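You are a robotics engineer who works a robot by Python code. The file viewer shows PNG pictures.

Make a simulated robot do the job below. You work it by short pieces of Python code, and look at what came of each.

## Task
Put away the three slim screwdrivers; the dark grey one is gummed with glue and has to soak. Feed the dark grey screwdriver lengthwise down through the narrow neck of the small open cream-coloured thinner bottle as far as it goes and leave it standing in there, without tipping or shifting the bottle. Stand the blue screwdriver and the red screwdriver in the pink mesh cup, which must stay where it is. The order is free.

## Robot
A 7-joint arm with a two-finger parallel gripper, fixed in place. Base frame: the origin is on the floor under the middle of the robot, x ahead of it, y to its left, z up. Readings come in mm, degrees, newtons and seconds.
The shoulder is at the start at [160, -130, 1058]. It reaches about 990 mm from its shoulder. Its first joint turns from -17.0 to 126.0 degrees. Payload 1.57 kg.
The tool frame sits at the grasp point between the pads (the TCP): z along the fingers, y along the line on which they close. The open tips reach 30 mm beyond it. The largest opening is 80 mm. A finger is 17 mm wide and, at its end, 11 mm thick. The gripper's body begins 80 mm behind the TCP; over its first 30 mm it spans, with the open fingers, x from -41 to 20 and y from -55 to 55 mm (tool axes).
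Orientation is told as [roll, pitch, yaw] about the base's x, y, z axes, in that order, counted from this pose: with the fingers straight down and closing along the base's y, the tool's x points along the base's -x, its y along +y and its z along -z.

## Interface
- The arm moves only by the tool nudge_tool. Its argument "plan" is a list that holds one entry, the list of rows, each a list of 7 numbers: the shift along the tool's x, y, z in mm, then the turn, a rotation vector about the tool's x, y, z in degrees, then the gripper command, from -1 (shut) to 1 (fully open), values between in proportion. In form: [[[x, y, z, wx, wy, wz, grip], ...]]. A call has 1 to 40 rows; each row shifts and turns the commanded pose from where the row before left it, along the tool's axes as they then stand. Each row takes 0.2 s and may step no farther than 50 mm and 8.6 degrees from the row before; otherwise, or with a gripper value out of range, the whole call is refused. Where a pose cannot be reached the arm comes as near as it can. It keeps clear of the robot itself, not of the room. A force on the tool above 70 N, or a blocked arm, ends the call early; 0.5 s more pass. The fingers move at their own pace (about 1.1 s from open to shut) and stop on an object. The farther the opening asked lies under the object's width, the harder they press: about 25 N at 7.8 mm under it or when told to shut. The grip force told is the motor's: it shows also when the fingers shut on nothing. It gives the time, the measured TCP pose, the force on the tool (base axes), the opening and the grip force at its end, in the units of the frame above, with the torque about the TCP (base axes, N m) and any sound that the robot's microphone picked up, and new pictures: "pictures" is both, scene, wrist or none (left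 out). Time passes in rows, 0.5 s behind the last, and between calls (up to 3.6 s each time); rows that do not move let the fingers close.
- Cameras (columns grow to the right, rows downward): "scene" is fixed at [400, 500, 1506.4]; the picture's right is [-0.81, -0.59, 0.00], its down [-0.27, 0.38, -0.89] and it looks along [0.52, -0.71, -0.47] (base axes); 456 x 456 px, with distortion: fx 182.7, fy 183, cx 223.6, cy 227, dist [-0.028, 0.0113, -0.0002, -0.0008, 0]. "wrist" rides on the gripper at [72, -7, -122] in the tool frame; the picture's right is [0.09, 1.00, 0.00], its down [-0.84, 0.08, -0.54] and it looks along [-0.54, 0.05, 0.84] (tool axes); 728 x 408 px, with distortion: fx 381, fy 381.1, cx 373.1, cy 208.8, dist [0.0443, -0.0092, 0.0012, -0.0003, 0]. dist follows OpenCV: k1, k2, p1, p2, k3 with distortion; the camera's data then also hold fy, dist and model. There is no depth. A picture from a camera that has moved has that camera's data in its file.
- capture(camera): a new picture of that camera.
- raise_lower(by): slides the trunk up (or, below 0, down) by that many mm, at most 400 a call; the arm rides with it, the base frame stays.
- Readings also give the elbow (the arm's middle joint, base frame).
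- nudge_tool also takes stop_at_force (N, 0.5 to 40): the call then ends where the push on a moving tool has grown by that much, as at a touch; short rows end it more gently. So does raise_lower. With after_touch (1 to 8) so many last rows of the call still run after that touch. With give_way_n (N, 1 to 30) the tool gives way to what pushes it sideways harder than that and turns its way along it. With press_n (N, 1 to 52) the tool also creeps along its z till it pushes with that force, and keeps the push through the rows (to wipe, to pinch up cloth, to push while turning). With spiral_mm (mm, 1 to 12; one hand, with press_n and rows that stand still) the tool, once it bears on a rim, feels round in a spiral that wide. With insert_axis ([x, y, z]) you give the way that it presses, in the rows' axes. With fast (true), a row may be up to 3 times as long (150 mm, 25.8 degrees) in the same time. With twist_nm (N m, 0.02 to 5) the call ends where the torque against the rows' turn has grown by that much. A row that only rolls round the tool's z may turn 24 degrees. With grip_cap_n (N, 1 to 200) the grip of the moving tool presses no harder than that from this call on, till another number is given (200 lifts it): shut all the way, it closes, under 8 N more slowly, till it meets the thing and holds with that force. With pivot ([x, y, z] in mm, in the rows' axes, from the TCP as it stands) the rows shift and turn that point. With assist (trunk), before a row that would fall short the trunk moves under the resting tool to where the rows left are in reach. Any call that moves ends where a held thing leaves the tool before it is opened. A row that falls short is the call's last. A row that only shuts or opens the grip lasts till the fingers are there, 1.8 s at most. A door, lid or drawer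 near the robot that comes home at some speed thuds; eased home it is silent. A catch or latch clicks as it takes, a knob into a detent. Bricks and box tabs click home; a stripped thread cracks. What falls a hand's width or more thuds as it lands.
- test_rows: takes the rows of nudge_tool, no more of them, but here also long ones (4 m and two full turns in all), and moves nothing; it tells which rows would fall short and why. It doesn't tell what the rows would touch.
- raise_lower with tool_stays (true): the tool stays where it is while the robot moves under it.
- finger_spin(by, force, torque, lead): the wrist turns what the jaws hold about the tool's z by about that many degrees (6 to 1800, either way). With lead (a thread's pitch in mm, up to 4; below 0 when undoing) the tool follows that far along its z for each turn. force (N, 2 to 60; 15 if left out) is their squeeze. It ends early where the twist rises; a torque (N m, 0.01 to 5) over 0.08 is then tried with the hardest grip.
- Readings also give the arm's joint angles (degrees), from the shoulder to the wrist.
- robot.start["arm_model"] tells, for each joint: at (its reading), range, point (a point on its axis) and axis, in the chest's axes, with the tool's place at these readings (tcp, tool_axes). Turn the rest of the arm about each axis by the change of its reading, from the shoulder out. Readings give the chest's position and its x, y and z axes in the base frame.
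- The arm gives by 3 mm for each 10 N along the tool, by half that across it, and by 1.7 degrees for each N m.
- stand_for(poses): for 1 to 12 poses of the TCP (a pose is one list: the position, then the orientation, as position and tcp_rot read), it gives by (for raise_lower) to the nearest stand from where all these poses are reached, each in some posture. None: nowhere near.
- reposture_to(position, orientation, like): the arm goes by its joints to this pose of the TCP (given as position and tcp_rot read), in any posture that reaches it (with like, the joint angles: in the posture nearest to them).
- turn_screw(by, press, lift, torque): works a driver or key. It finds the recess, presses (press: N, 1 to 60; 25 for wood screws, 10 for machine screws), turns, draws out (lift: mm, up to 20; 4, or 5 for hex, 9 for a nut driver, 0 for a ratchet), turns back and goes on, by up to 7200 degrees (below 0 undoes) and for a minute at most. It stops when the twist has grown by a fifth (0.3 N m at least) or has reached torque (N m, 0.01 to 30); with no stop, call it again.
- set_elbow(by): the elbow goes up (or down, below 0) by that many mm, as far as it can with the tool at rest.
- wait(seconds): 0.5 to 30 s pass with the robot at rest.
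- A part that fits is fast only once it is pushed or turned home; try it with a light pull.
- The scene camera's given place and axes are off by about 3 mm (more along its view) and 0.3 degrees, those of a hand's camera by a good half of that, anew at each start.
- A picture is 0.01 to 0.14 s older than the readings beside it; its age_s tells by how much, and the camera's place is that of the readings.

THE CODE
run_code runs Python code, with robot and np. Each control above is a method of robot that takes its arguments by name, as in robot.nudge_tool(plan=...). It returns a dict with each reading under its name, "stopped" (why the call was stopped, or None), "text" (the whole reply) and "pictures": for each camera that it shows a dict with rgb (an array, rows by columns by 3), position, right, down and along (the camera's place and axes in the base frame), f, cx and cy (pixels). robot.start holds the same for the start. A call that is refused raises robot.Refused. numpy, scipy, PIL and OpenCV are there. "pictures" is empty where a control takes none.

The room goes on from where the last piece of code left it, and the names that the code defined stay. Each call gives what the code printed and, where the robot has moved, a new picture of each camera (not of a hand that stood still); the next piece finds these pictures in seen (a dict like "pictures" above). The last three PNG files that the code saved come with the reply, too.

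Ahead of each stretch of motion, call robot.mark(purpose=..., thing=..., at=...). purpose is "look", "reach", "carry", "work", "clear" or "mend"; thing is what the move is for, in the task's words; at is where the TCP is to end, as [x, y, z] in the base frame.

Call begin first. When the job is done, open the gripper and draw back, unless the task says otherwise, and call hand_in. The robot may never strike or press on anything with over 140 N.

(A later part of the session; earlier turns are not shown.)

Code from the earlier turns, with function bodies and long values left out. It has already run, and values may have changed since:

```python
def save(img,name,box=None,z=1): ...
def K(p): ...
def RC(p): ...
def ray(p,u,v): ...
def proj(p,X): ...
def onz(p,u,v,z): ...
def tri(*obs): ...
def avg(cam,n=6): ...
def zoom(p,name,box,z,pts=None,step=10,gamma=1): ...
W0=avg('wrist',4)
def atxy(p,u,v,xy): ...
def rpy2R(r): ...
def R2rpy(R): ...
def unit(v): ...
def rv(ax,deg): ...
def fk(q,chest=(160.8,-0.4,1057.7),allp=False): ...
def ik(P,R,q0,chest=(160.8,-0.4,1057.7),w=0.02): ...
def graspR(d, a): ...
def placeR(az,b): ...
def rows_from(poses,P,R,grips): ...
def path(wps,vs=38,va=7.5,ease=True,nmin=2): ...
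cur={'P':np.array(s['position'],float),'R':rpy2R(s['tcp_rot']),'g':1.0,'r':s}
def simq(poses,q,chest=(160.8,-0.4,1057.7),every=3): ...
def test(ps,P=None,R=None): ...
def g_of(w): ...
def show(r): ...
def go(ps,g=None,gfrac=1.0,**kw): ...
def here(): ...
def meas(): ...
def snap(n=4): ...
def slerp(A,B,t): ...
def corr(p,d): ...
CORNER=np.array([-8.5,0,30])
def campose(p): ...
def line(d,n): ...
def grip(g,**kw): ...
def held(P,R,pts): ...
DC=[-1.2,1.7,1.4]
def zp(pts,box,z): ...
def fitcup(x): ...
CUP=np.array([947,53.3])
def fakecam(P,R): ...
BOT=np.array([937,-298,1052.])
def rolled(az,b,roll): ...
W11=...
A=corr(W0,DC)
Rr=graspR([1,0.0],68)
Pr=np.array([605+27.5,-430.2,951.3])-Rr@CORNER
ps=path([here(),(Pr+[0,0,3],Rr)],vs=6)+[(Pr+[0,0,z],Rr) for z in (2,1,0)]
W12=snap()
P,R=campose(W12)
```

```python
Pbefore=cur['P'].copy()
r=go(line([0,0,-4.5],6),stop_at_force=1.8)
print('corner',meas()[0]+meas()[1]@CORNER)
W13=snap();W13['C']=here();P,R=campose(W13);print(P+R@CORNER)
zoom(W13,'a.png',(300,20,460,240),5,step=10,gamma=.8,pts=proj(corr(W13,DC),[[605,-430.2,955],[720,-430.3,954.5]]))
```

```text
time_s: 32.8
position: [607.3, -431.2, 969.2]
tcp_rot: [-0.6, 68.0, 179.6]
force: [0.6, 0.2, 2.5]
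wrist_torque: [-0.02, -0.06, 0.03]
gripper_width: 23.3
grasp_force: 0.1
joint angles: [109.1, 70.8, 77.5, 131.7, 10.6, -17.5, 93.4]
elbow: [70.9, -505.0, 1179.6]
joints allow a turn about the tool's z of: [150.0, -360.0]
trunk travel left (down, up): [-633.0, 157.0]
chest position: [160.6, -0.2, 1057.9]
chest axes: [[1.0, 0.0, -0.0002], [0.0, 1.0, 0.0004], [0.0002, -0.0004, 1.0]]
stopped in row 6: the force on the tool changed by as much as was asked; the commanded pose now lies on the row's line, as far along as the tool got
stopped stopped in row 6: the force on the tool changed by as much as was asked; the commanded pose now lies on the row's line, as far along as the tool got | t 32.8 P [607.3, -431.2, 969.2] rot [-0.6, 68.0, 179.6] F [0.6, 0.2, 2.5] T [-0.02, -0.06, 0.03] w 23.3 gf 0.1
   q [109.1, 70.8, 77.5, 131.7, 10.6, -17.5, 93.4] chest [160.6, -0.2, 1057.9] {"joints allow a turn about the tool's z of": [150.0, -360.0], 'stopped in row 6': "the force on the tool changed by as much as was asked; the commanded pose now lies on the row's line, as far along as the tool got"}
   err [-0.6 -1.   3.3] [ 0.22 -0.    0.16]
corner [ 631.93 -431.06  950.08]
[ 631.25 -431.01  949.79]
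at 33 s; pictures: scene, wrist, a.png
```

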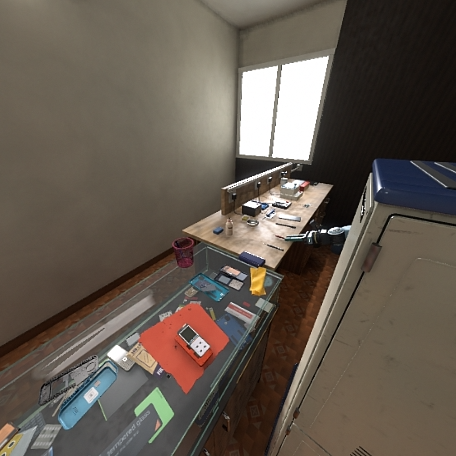

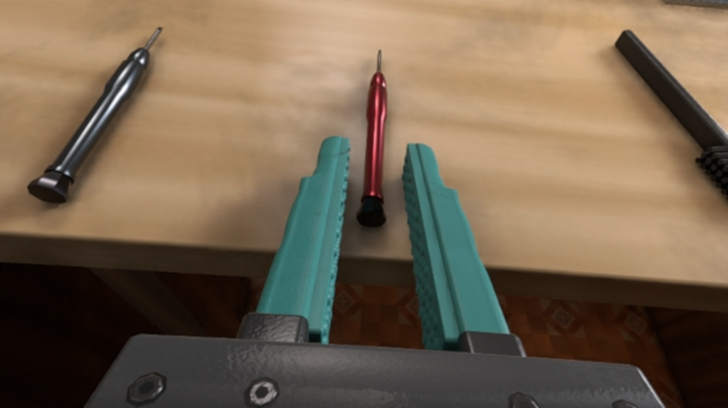

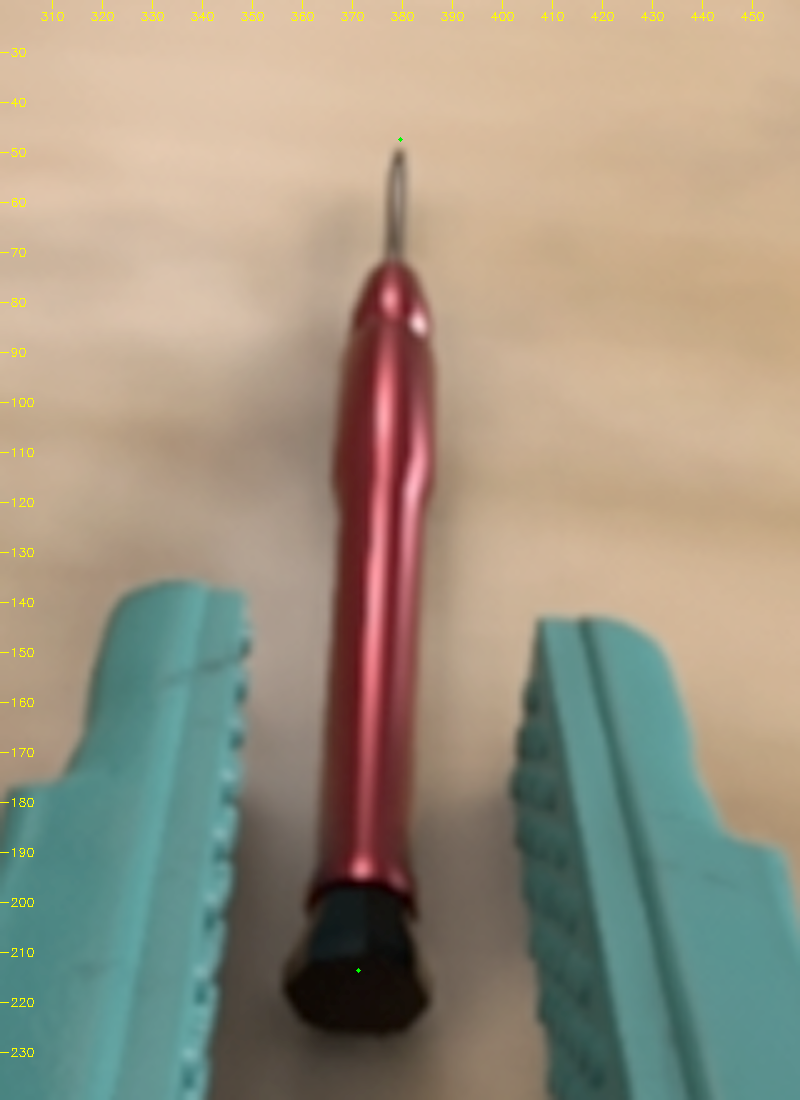

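```python
cur['P']=np.array([Pbefore[0],Pbefore[1],968.0]);cur['R']=Rr
r=go(line([0,0,0.6],1),g_of(19))
r=grip(-1)
W14=snap()
zoom(W14,'a.png',(300,20,460,240),5,step=10,gamma=.8)
HR=held(np.array([607.3,-431,969.3]),Rr,[[605,-431,955],[720,-431,954.5]]);print(HR)
Rc=placeR(5,36)
tipxy=CUP+[0,-7]
Pc=np.array([*tipxy,1082])-Rc@HR[1]
Pd=np.array([*tipxy,962])-Rc@HR[1]
Rm=rolled(5,37,15);Pm=np.array([*(tipxy-[40,50]),1094])-Rm@HR[1]
wps=[here(),(cur['P']+[0,0,45],Rr),(np.array([690,-300,1125.]),rolled(-4,52,120)),(Pm,Rm),(Pc,Rc)]
psA=path(wps)
psB=path([(Pc,Rc),(Pd,Rc)],vs=24)
print(len(psA),test(psA+psB))
for i,(p,r_) in enumerate(psA):
    c=fakecam(p,r_);print(i,p.round(0),(p+r_@HR[1]).round(0),proj(c,[BOT,BOT-[0,0,100]]).round(0).tolist(),int(np.linalg.norm(c['position']-BOT)),'cup',proj(c,[*CUP,1062]).round(0).tolist())
```

```text
stopped None | t 33.1 P [607.3, -431.8, 969.0] rot [-0.7, 68.0, 179.5] F [0.3, 0.4, 0.2] T [-0.03, 0.0, -0.06] w 19.0 gf 0.2
   q [109.1, 70.8, 77.5, 131.7, 10.6, -17.4, 93.4] chest [160.7, -0.3, 1057.8] {"joints allow a turn about the tool's z of": [150.0, -360.0]}
   err [-0.6 -1.6  0.4] [ 0.26 -0.    0.15]
stopped None | t 33.8 P [607.0, -431.4, 969.3] rot [-0.7, 68.0, 179.6] F [0.2, -0.9, 0.5] T [-0.02, 0.0, -0.02] w 9.3 gf 25.2
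   q [109.2, 70.7, 77.5, 131.7, 10.7, -17.4, 93.5] chest [160.7, -0.3, 1057.8] {'mean force': [0.08, 0.34, -0.06], "joints allow a turn about the tool's z of": [150.0, -360.0]}
[[-14.12   0.     3.22]
 [ 28.5    0.   110.04]]
29 every row is in reach
0 [ 608. -430.  981.] [ 721. -430.  966.] [[202.0, -277.0], [235.0, -92.0]] 435 cup [[-307.0, -326.0]]
1 [ 608. -430. 1008.] [ 721. -430.  993.] [[213.0, -216.0], [242.0, -56.0]] 439 cup [[-289.0, -287.0]]
2 [ 613. -423. 1044.] [ 725. -421. 1026.] [[242.0, -170.0], [257.0, -31.0]] 436 cup [[-259.0, -291.0]]
3 [ 623. -406. 1066.] [ 735. -400. 1044.] [[284.0, -161.0], [279.0, -28.0]] 423 cup [[-238.0, -367.0]]
4 [ 634. -389. 1081.] [ 744. -380. 1053.] [[324.0, -154.0], [300.0, -28.0]] 410 cup [[-200.0, -442.0]]
5 [ 645. -371. 1092.] [ 753. -360. 1059.] [[362.0, -141.0], [320.0, -26.0]] 399 cup [[-129.0, -485.0]]
6 [ 656. -355. 1101.] [ 762. -341. 1063.] [[396.0, -122.0], [338.0, -20.0]] 389 cup [[-19.0, -463.0]]
7 [ 666. -338. 1108.] [ 770. -323. 1065.] [[425.0, -98.0], [353.0, -12.0]] 381 cup [[122.0, -340.0]]
8 [ 676. -323. 1115.] [ 777. -306. 1067.] [[448.0, -68.0], [366.0, -1.0]] 375 cup [[261.0, -118.0]]
9 [ 685. -308. 1122.] [ 784. -290. 1068.] [[463.0, -37.0], [375.0, 11.0]] 371 cup [[351.0, 121.0]]
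10 [ 694. -294. 1128.] [ 789. -276. 1069.] [[472.0, -5.0], [381.0, 24.0]] 368 cup [[372.0, 217.0]]
11 [ 702. -280. 1134.] [ 795. -261. 1070.] [[474.0, 28.0], [383.0, 39.0]] 368 cup [[370.0, 24.0]]
12 [ 711. -266. 1140.] [ 800. -246. 1072.] [[469.0, 61.0], [381.0, 55.0]] 369 cup [[422.0, -315.0]]
13 [ 720. -251. 1146.] [ 806. -231. 1074.] [[458.0, 92.0], [375.0, 72.0]] 371 cup [[523.0, -557.0]]
14 [ 729. -235. 1153.] [ 811. -214. 1077.] [[441.0, 120.0], [365.0, 88.0]] 374 cup [[620.0, -620.0]]
15 [ 739. -218. 1159.] [ 817. -197. 1080.] [[420.0, 144.0], [351.0, 102.0]] 377 cup [[678.0, -558.0]]
16 [ 749. -201. 1166.] [ 823. -180. 1082.] [[394.0, 165.0], [332.0, 114.0]] 381 cup [[697.0, -447.0]]
17 [ 759. -183. 1172.] [ 829. -161. 1085.] [[365.0, 182.0], [311.0, 124.0]] 384 cup [[690.0, -332.0]]
18 [ 770. -164. 1178.] [ 836. -143. 1088.] [[331.0, 195.0], [285.0, 130.0]] 388 cup [[669.0, -230.0]]
19 [ 782. -145. 1183.] [ 844. -123. 1090.] [[294.0, 203.0], [255.0, 132.0]] 391 cup [[641.0, -148.0]]
20 [ 794. -124. 1188.] [ 852. -103. 1092.] [[252.0, 205.0], [221.0, 129.0]] 394 cup [[609.0, -83.0]]
21 [ 807. -103. 1191.] [ 861.  -83. 1094.] [[205.0, 201.0], [183.0, 119.0]] 396 cup [[577.0, -33.0]]
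22 [ 821.  -81. 1195.] [ 871.  -63. 1095.] [[150.0, 189.0], [139.0, 101.0]] 398 cup [[545.0, 3.0]]
23 [ 835.  -59. 1197.] [ 882.  -42. 1095.] [[87.0, 167.0], [88.0, 71.0]] 399 cup [[513.0, 29.0]]
24 [ 850.  -35. 1198.] [ 895.  -21. 1095.] [[11.0, 130.0], [29.0, 27.0]] 401 cup [[482.0, 43.0]]
25 [ 866.  -11. 1198.] [ 909.   -0. 1094.] [[-82.0, 71.0], [-41.0, -39.0]] 403 cup [[452.0, 48.0]]
26 [ 886.   17. 1194.] [ 928.   24. 1088.] [[-217.0, -20.0], [-137.0, -136.0]] 405 cup [[421.0, 43.0]]
27 [ 900.   36. 1189.] [ 942.   40. 1084.] [[-325.0, -103.0], [-211.0, -221.0]] 407 cup [[399.0, 33.0]]
28 [ 906.   43. 1188.] [ 947.   46. 1082.] [[-363.0, -137.0], [-239.0, -257.0]] 408 cup [[391.0, 28.0]]
at 34 s; pictures: scene, wrist, a.png
```

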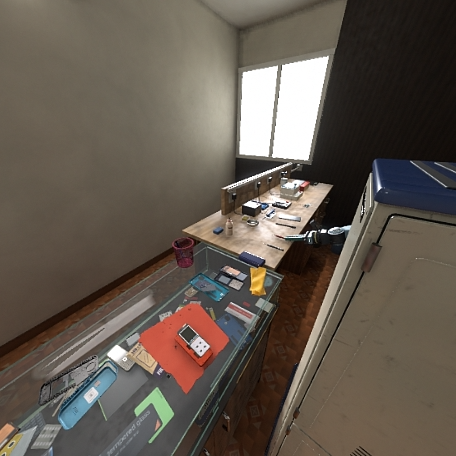

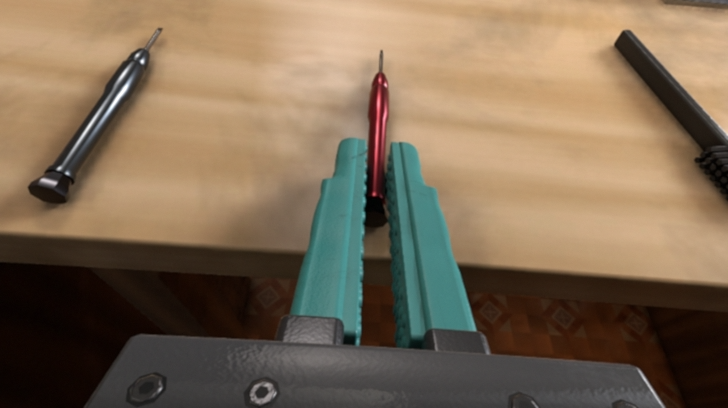

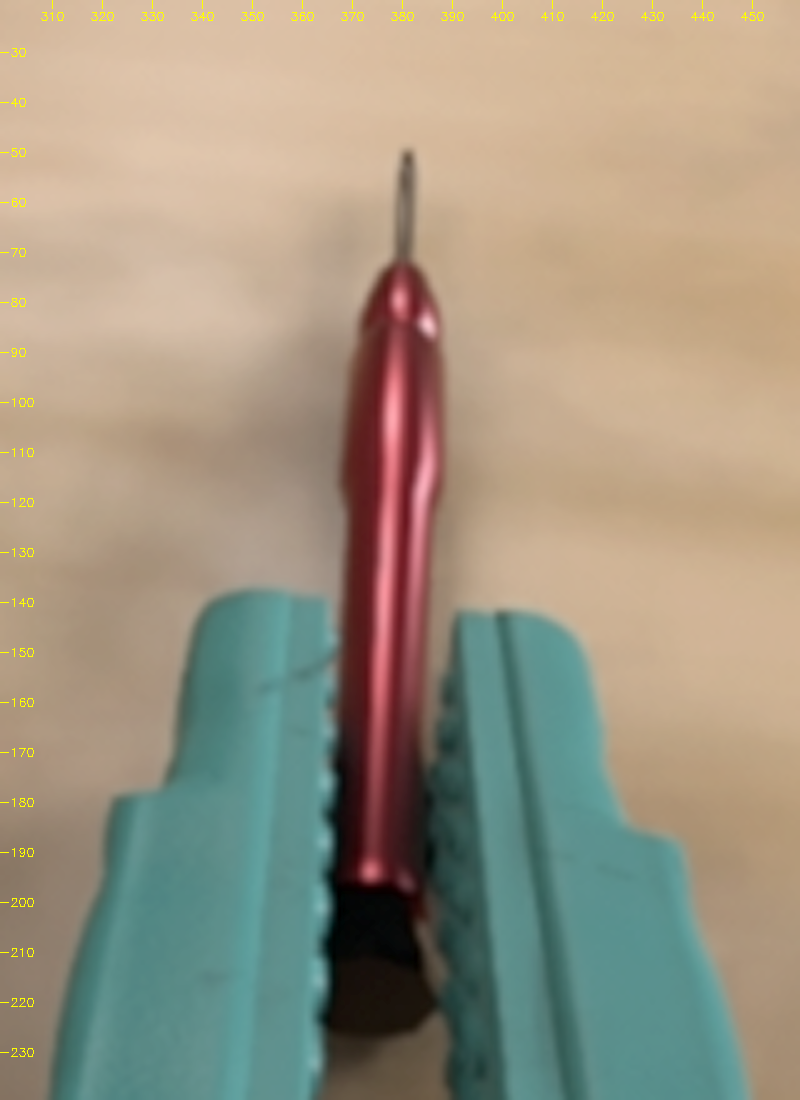

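```python
def pose6(P,R): return [*map(float,P),*map(float,R2rpy(R))]
Rd=placeR(-5,17); Pd=np.array([946,41,953])-Rd@HR[1]
Rc=placeR(0,30); Pc=np.array([948,44,1082])-Rc@HR[1]
Pg=np.array([632.5,-310.3,950.3])-Rr@CORNER
Rbt=placeR(-12,22);Pbt=BOT+[0,0,15]-Rbt@HR[1]
L_=[(Pd,Rd),(Pc,Rc),(Pg,Rr),(Pg+[0,0,45],Rr),(Pbt,Rbt),(Pbt-[0,0,100],Rbt)]
for p,r_ in L_:
    w=p-225*r_[:,2]
    print(p.round(0),robot.stand_for(poses=[pose6(p,r_)])['text'],[int(np.linalg.norm(w-[160.5,-130.7,z])) for z in (1058,1158,1208)])
print(robot.stand_for(poses=[pose6(*x) for x in L_])['text'])
def fingerpts(P,R,w):
    pts=[]
    for z in np.arange(30,-60,-2.):
        hx=8.5+(30-z)*.045; t=11 if z>5 else 14+(5-z)*.05
        for sx in(-1,1):
            for sy in(-1,1): pts.append(P+R@[sx*hx,sy*(w/2+t),z])
    return np.array(pts)
f=fingerpts(Pd,Rd,18);f=f[f[:,2]<1066];print('max radius in cup',np.linalg.norm(f[:,:2]-CUP,axis=1).max())
```

```text
[ 941.   41. 1067.] by: None [770, 747, 740]
[ 918.   44. 1192.] by: 100.0 [744, 705, 691]
[ 608. -310.  969.] by: 0.0 [298, 316, 336]
[ 608. -310. 1014.] by: 0.0 [301, 304, 318]
[ 923. -295. 1180.] by: None [769, 732, 718]
[ 923. -295. 1080.] by: 100.0 [732, 707, 699]
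by: None
max radius in cup 38.689531813411136
at 34 s; pictures: scene, wrist
```

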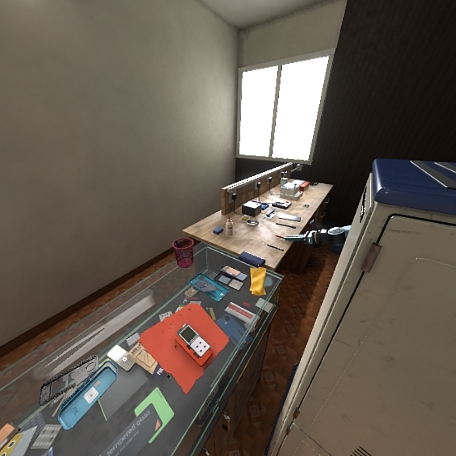

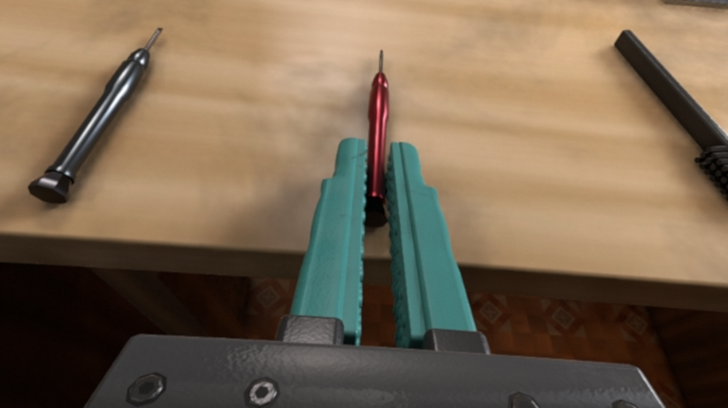

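```python
SH=np.array([160.5,-130.7,1057.8])
Rbt=placeR(-12,22)
base=path([here(),(cur['P']+[0,0,45],Rr),(np.array([690,-330,1100.]),rolled(-4,52,120)),(np.array([880,-286,1030.]),Rbt)],vs=49,va=8.5,ease=False)
ext=[(np.array([880+5*i,-286-1.06*i,1030.]),Rbt) for i in range(4,19)]
print(len(base),test(base+ext))
print([(len(base)+1+i,int(np.linalg.norm(p-225*r_[:,2]-SH))) for i,(p,r_) in enumerate(ext)])
# same poses as seen from a trunk 150 higher
for dz in (150,):
    D=np.array([0,0,dz])
    w=path([here(),(cur['P']+[0,0,45],Rr),(np.array([690,-330,1100.]),rolled(-4,52,120)),(Pbt-D,Rbt)],vs=49,va=8.5,ease=False)+[(Pbt-D-[0,0,z],Rbt) for z in (25,50,75,100)]
    print('bottle',test(w))
    w=path([here(),(cur['P']+[0,0,45],Rr),(np.array([690,-300,1100.]),rolled(-4,52,120)),(Pc-D,Rc)],vs=49,va=8.5,ease=False)+path([(Pc-D,Rc),(Pd-D,Rd)])
    print('cup',len(w),test(w))
```

```text
22 every row is in reach
[(23, 696), (24, 701), (25, 705), (26, 710), (27, 715), (28, 720), (29, 725), (30, 730), (31, 735), (32, 740), (33, 745), (34, 750), (35, 755), (36, 760), (37, 765)]
bottle every row is in reach
cup 29 every row is in reach
at 34 s; pictures: scene, wrist
```

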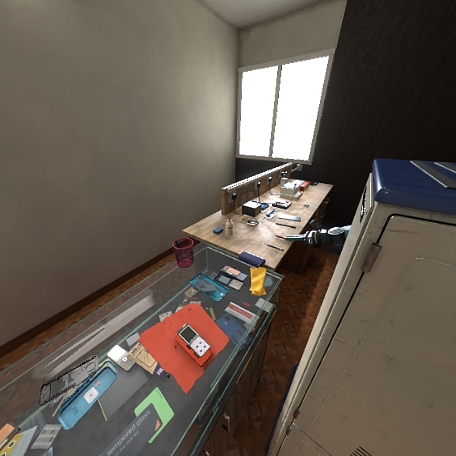

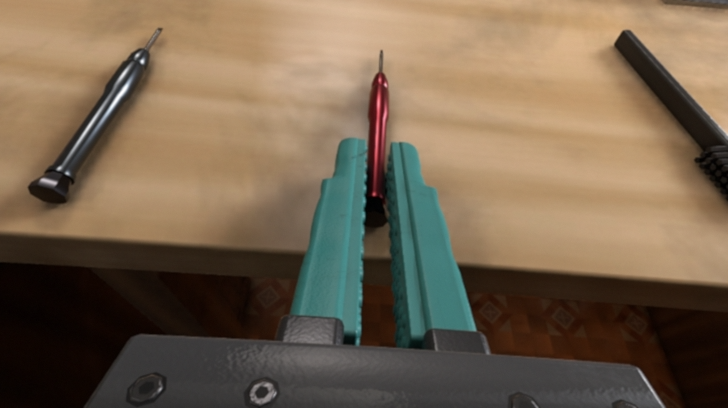

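```python
robot.mark(purpose='carry',thing='red screwdriver',at=[*map(float,Pd)])
r=robot.raise_lower(by=145);cur['r']=r;show(r)
cur['P']=cur['P']+[0,0,145]
print(cur['P'])
W15=snap();W15['C']=here()
zoom(W15,'a.png',(300,20,460,240),5,step=10,gamma=.8)
zoom(W15,'b.png',(200,0,320,120),7,step=10,gamma=.8,pts=proj(corr(W15,DC),[BOT,BOT-[0,0,102]]))
```

```text
stopped None | t 36.0 P [607.5, -432.3, 1113.2] rot [-0.7, 68.0, 179.6] F [0.1, 0.2, -0.9] T [0.02, 0.0, -0.02] w 9.2 gf 25.1
   q [109.0, 70.8, 77.3, 131.6, 10.3, -17.5, 93.8] chest [160.8, -1.5, 1203.1] {}
[ 607.87 -430.2  1113.6 ]
at 36 s; pictures: scene, wrist, a.png, b.png
```

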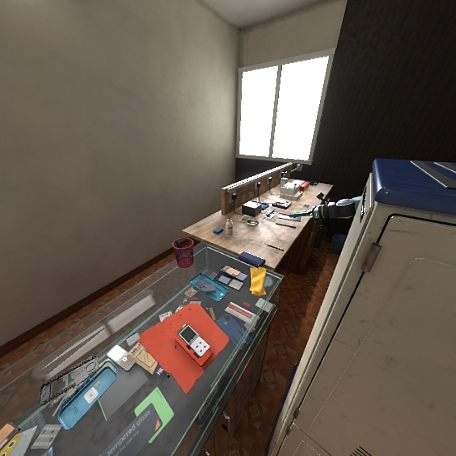

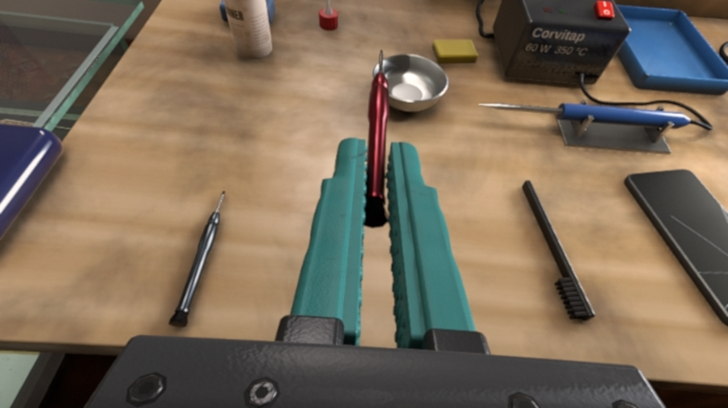

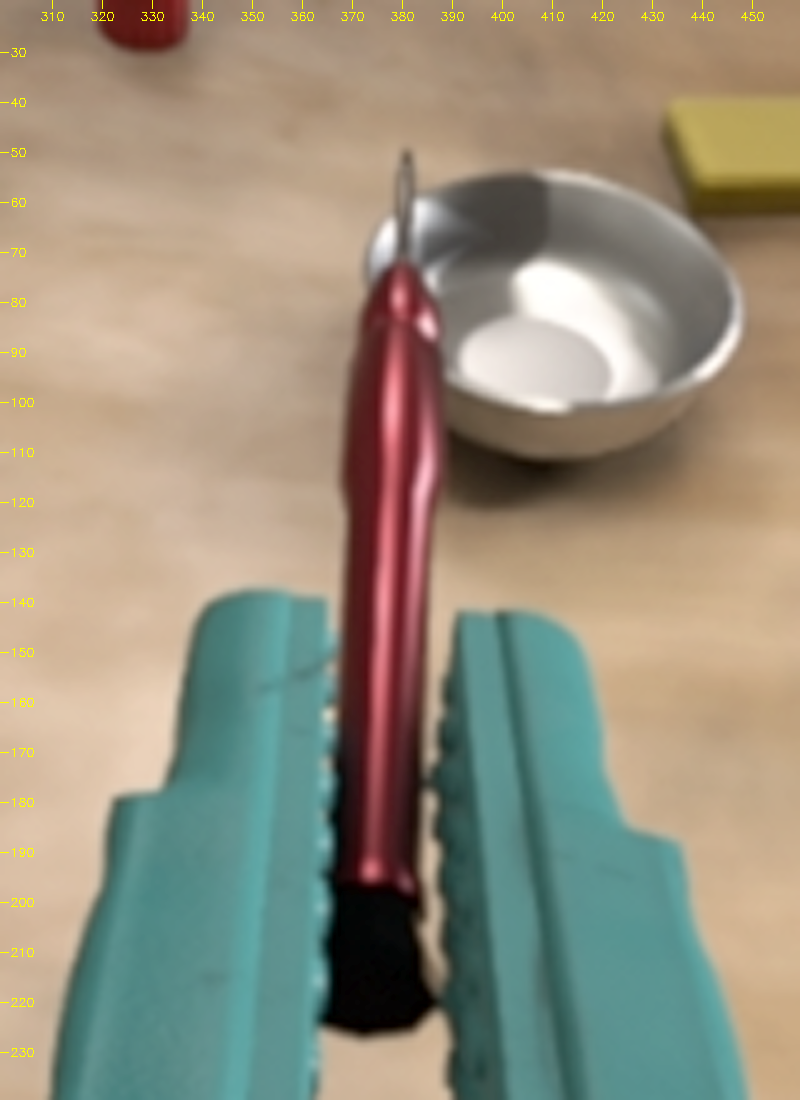

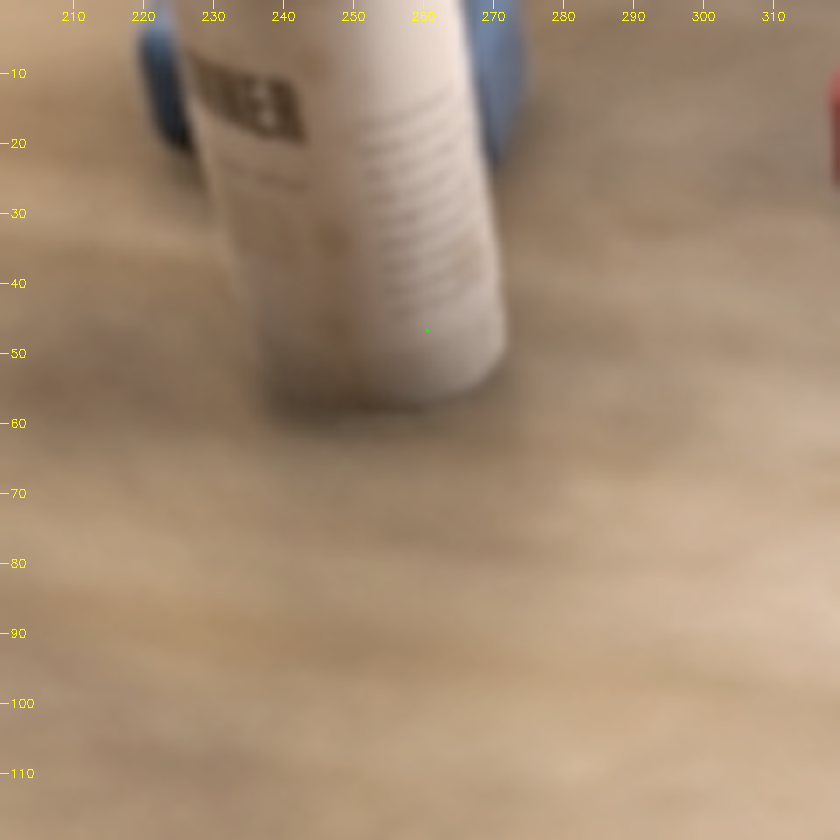

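```python
Rm=rolled(0,33,15);Pm=np.array([908,-6,1096])-Rm@HR[1]
wps=[here(),(np.array([700,-295,1160.]),rolled(-4,52,120)),(Pm,Rm),(Pc,Rc)]
psA=path(wps)
psB=path([(Pc,Rc),(Pd,Rd)],vs=24)
t=test(psA+psB);print(len(psA),t)
print(np.array([(p+r_@HR[1]) for p,r_ in psA]).round(0).tolist())
if 'every row' in t:
    r=go(psA)
    W16=snap();W16['C']=here()
    th=np.linspace(0,2*np.pi,24)
    zoom(W16,'a.png',(270,0,510,200),5,step=10,gamma=.7,pts=proj(corr(W16,DC),np.c_[CUP[0]+43.7*np.cos(th),CUP[1]+43.7*np.sin(th),th*0+1062.4]))
```

```text
27 every row is in reach
[[724.0, -424.0, 1100.0], [732.0, -409.0, 1101.0], [742.0, -389.0, 1103.0], [752.0, -370.0, 1104.0], [761.0, -351.0, 1105.0], [770.0, -333.0, 1105.0], [779.0, -314.0, 1105.0], [788.0, -296.0, 1104.0], [797.0, -278.0, 1104.0], [805.0, -259.0, 1103.0], [812.0, -241.0, 1102.0], [819.0, -222.0, 1102.0], [825.0, -204.0, 1101.0], [831.0, -187.0, 1101.0], [837.0, -169.0, 1101.0], [843.0, -151.0, 1101.0], [849.0, -133.0, 1101.0], [855.0, -115.0, 1101.0], [862.0, -97.0, 1100.0], [869.0, -79.0, 1100.0], [877.0, -61.0, 1099.0], [887.0, -42.0, 1098.0], [898.0, -22.0, 1097.0], [911.0, -2.0, 1096.0], [930.0, 22.0, 1089.0], [943.0, 38.0, 1084.0], [948.0, 44.0, 1082.0]]
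stopped None | t 42.4 P [917.6, 42.9, 1193.7] rot [0.4, -29.9, -0.3] F [-0.6, 0.3, 0.0] T [0.01, 0.0, 0.0] w 9.2 gf 25.7
   q [-5.9, 46.4, 18.2, 61.9, -28.7, 46.6, 30.7] chest [161.6, 0.6, 1203.2] {"joints allow a turn about the tool's z of": [150.0, -220.0]}
   err [-0.1 -1.1  2.2] [ 0.35  0.1  -0.1 ]
at 42 s; pictures: scene, wrist, a.png
```

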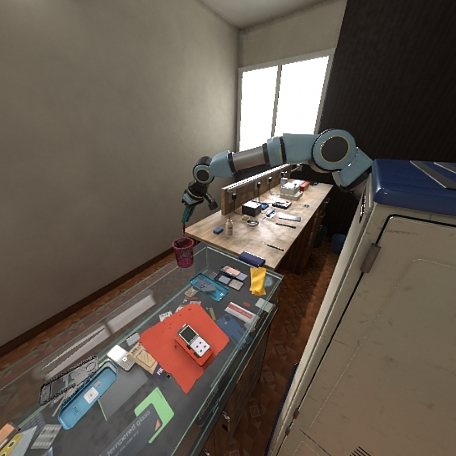

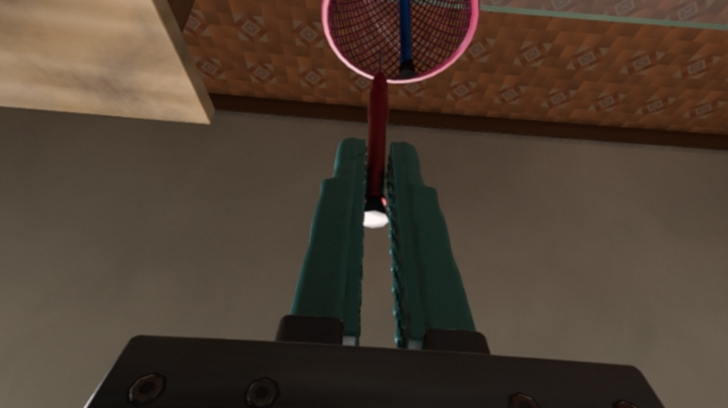

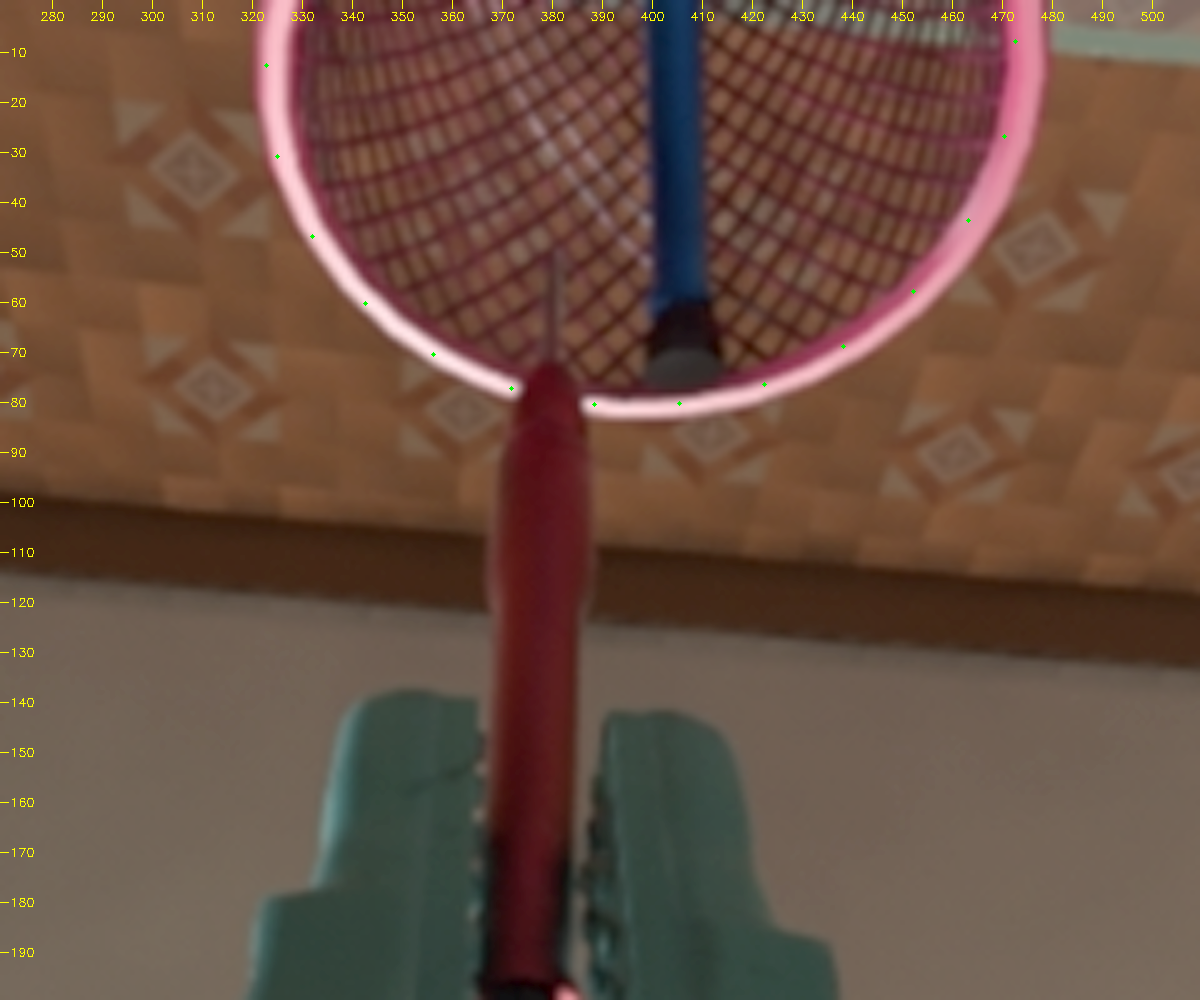

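```python
print('blue cap',onz(corr(W16,DC),405.5,73,1058))
Rd=placeR(-8,17); Pd=np.array([949.5,43.5,953])-Rd@HR[1]
f=fingerpts(Pd+[0,-1,0],Rd,17);f=f[f[:,2]<1066];print('max radius in cup',np.linalg.norm(f[:,:2]-CUP,axis=1).max())
ps=path([here(),(Pd+[0,0,55],placeR(-6,20)),(Pd+[0,0,7],Rd)],vs=22)
ps=path([here(),(np.array([949,43,1015])-placeR(-6,20)@HR[1],placeR(-6,20)),(Pd+[0,0,7],Rd)],vs=22)
t=test(ps+[(Pd-[0,0,5],Rd)]);print(t);print(np.array([(p+r_@HR[1]) for p,r_ in ps]).round(0).tolist())
robot.mark(purpose='carry',thing='red screwdriver',at=[*map(float,Pd)])
if 'every row' in t:
    r=go(ps)
    W17=snap();W17['C']=here();print('tip',meas()[0]+meas()[1]@HR[1])
    zoom(W17,'a.png',(240,0,540,280),4,step=10,gamma=.7,pts=proj(corr(W17,DC),np.c_[CUP[0]+43.7*np.cos(th),CUP[1]+43.7*np.sin(th),th*0+1062.4]))
```

```text
blue cap [ 986.81   64.75 1058.  ]
max radius in cup 34.982327625402974
every row is in reach
[[949.0, 44.0, 1075.0], [950.0, 43.0, 1061.0], [950.0, 43.0, 1040.0], [949.0, 43.0, 1019.0], [949.0, 43.0, 999.0], [950.0, 43.0, 978.0], [950.0, 43.0, 965.0], [950.0, 44.0, 960.0]]
stopped None | t 44.5 P [944.0, 44.9, 1076.0] rot [0.2, -17.0, -8.1] F [0.0, 0.1, 0.2] T [0.05, 0.02, 0.0] w 9.2 gf 25.4
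   q [-9.0, 66.3, 17.2, 37.3, -24.5, 62.7, 30.5] chest [161.7, 0.7, 1203.2] {"joints allow a turn about the tool's z of": [140.0, -210.0]}
   err [-0.6  0.7  2.4] [ 0.19 -0.03 -0.04]
tip [948.93  44.59 962.44]
at 44 s; pictures: scene, wrist, a.png
```

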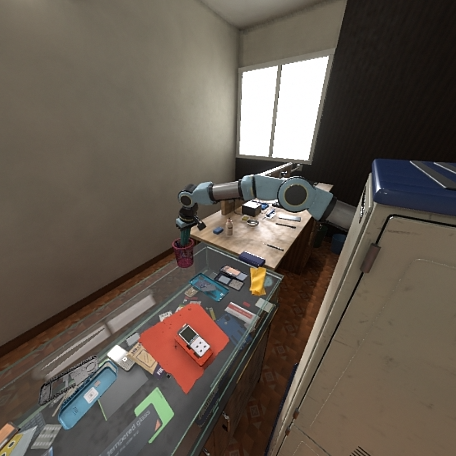

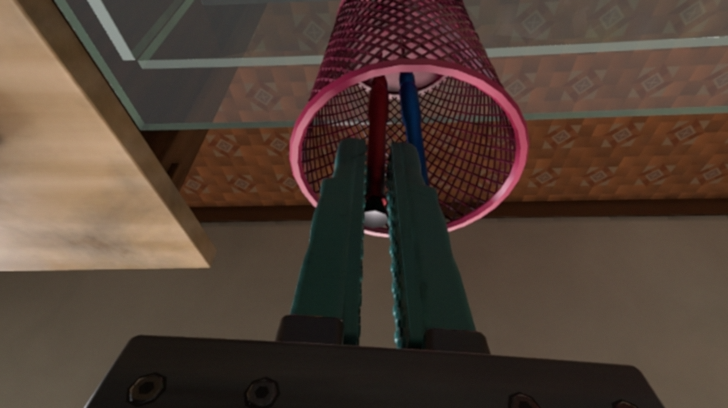

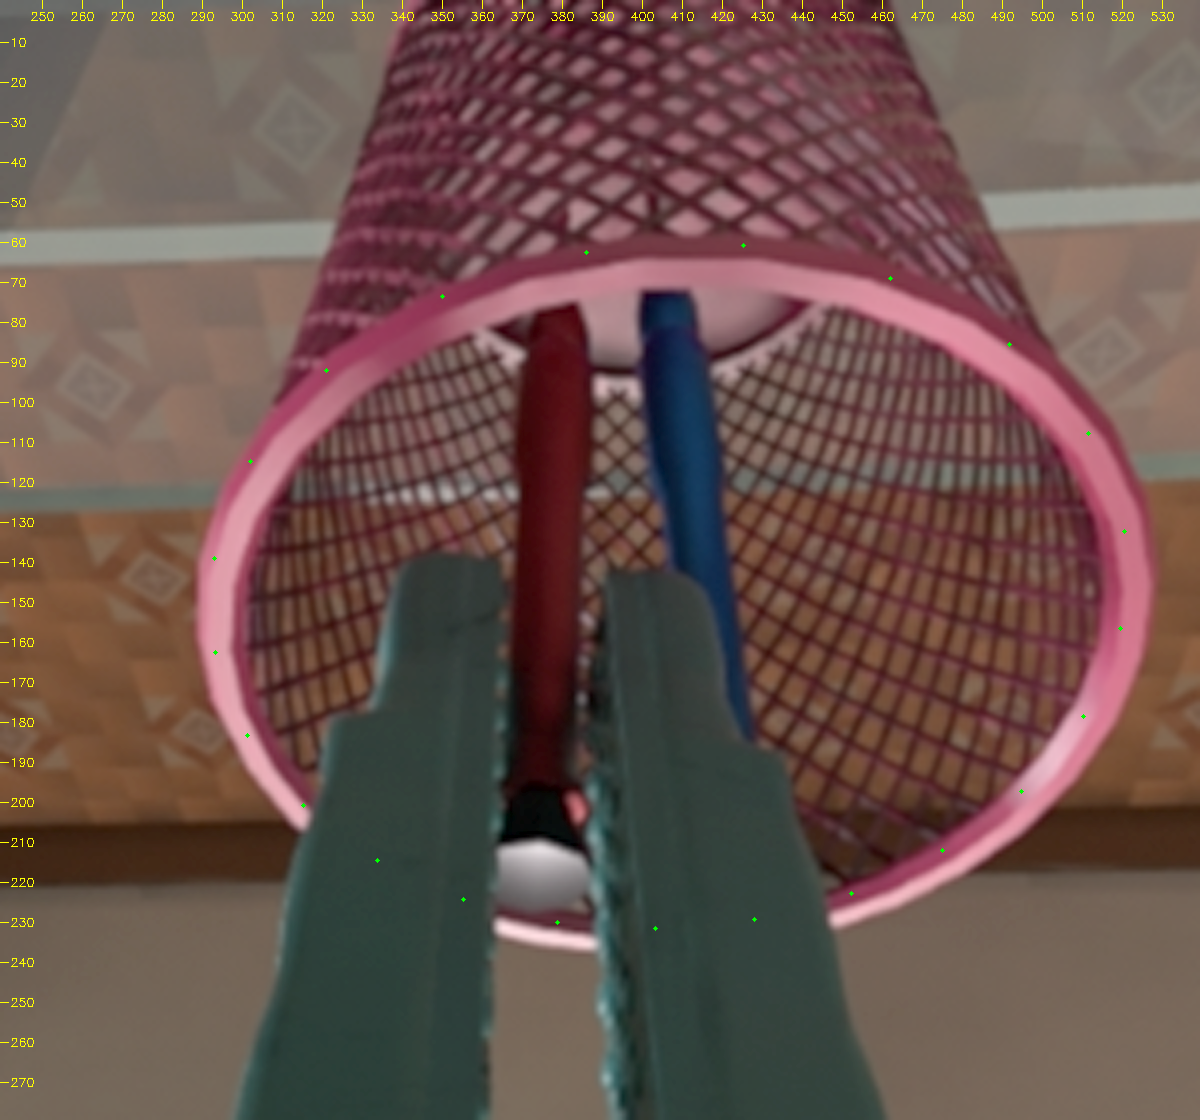

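```python
Pbefore=cur['P'].copy()
r=go(line([0,0,-11],9),stop_at_force=1.8)
W18=snap();print('tip',meas()[0]+meas()[1]@HR[1])
zoom(W18,'a.png',(240,0,540,280),4,step=10,gamma=.7)
```

```text
time_s: 46.7
position: [943.1, 43.2, 1068.0]
tcp_rot: [0.3, -17.0, -8.1]
force: [-1.0, 0.4, -0.2]
wrist_torque: [0.02, 0.0, 0.02]
gripper_width: 9.2
grasp_force: 25.5
joint angles: [-8.9, 66.6, 17.0, 37.9, -24.5, 61.7, 30.7]
elbow: [538.2, -58.1, 1329.7]
joints allow a turn about the tool's z of: [140.0, -210.0]
trunk travel left (down, up): [-779.0, 11.0]
chest position: [161.7, 0.7, 1203.1]
chest axes: [[1.0, 0.0, -0.0007], [0.0, 1.0, -0.0004], [0.0007, 0.0004, 1.0]]
stopped in row 9: the force on the tool changed by as much as was asked; the commanded pose now lies on the row's line, as far along as the tool got
stopped stopped in row 9: the force on the tool changed by as much as was asked; the commanded pose now lies on the row's line, as far along as the tool got | t 46.7 P [943.1, 43.2, 1068.0] rot [0.3, -17.0, -8.1] F [-1.0, 0.4, -0.2] T [0.02, 0.0, 0.02] w 9.2 gf 25.5
   q [-8.9, 66.6, 17.0, 37.9, -24.5, 61.7, 30.7] chest [161.7, 0.7, 1203.1] {"joints allow a turn about the tool's z of": [140.0, -210.0], 'stopped in row 9': "the force on the tool changed by as much as was asked; the commanded pose now lies on the row's line, as far along as the tool got"}
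   err [-1.5 -1.   5.4] [ 0.28 -0.04 -0.01]
tip [948.05  43.08 954.44]
at 47 s; pictures: scene, wrist, a.png
```

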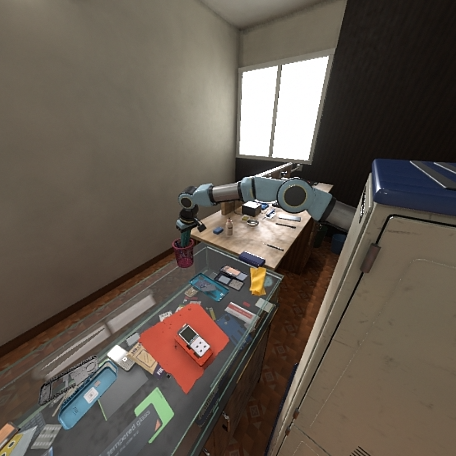

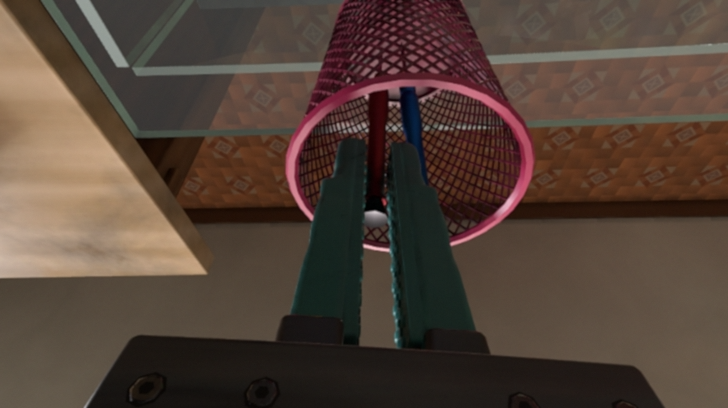

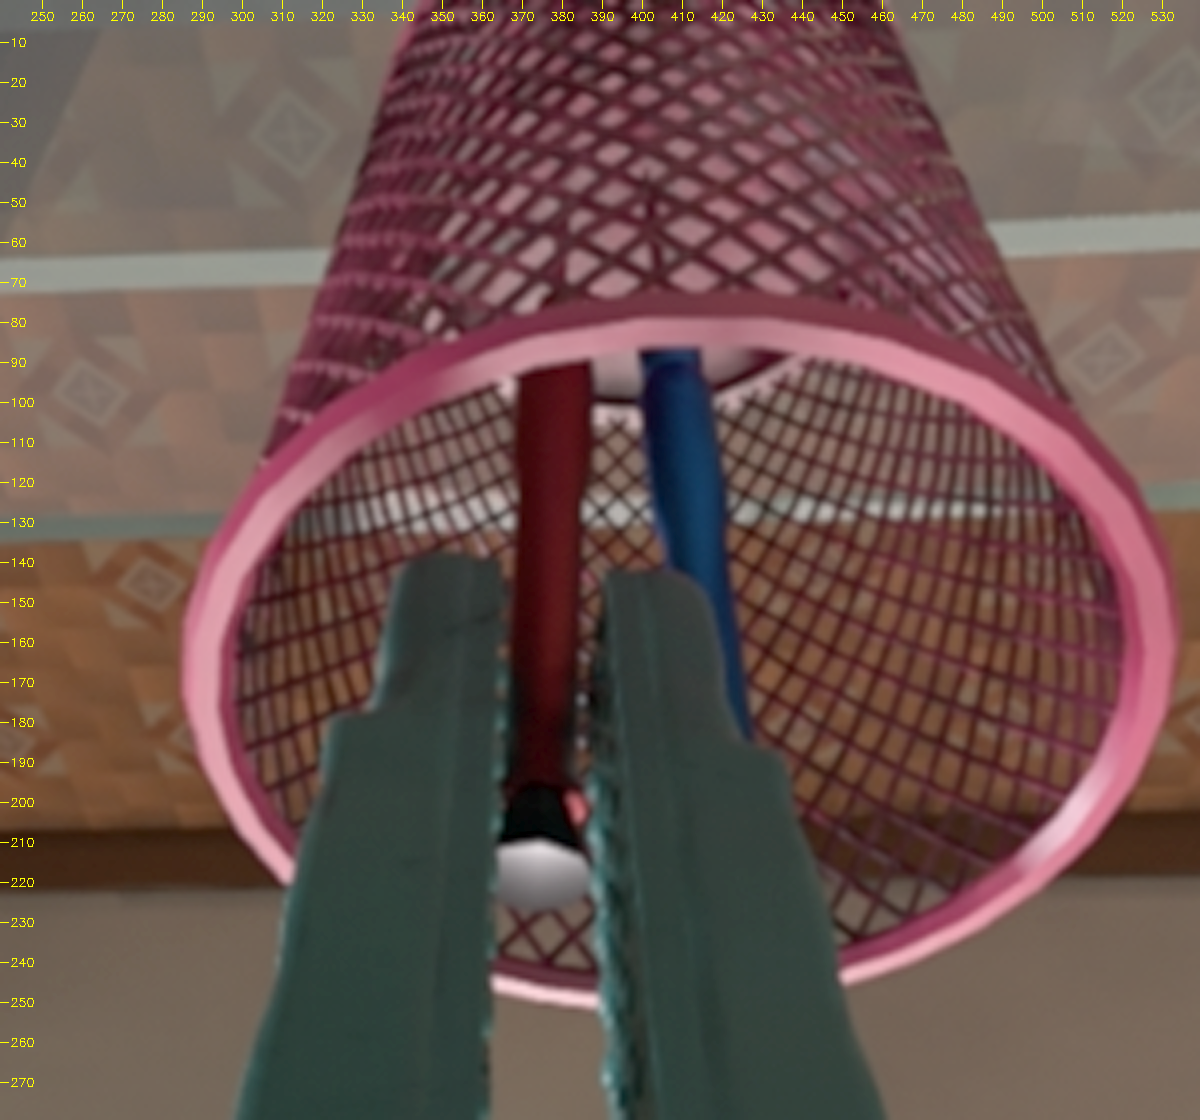

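```python
cur['P']=np.array([Pbefore[0],Pbefore[1],1066.5]);cur['R']=Rd
Pu=cur['P']+np.array([-14,2,55])
robot.mark(purpose='clear',thing='red screwdriver',at=[*map(float,Pu)])
r=grip(g_of(17))
W19=snap()
zoom(W19,'a.png',(240,0,540,280),4,step=10,gamma=.7)
zoom(W13,'b.png',(20,15,180,215),5,step=10,gamma=.6,pts=proj(corr(W13,DC),[[605,-310.3,955],[720,-310.6,954.5]]))
zoom(W15,'c.png',(150,180,250,340),6,step=10,gamma=.6,pts=proj(corr(W15,DC),[[605,-310.3,955],[720,-310.6,954.5]]))
```

```text
stopped None | t 47.2 P [943.1, 42.9, 1067.8] rot [0.3, -17.0, -8.1] F [0.4, 0.3, 0.1] T [-0.04, 0.02, -0.01] w 16.9 gf 0.2
   q [-8.9, 66.7, 17.0, 37.9, -24.5, 61.8, 30.7] chest [161.7, 0.7, 1203.1] {'mean force': [-0.14, 0.19, 0.21], "joints allow a turn about the tool's z of": [140.0, -210.0]}
at 47 s; pictures: scene, wrist, a.png, b.png, c.png
```

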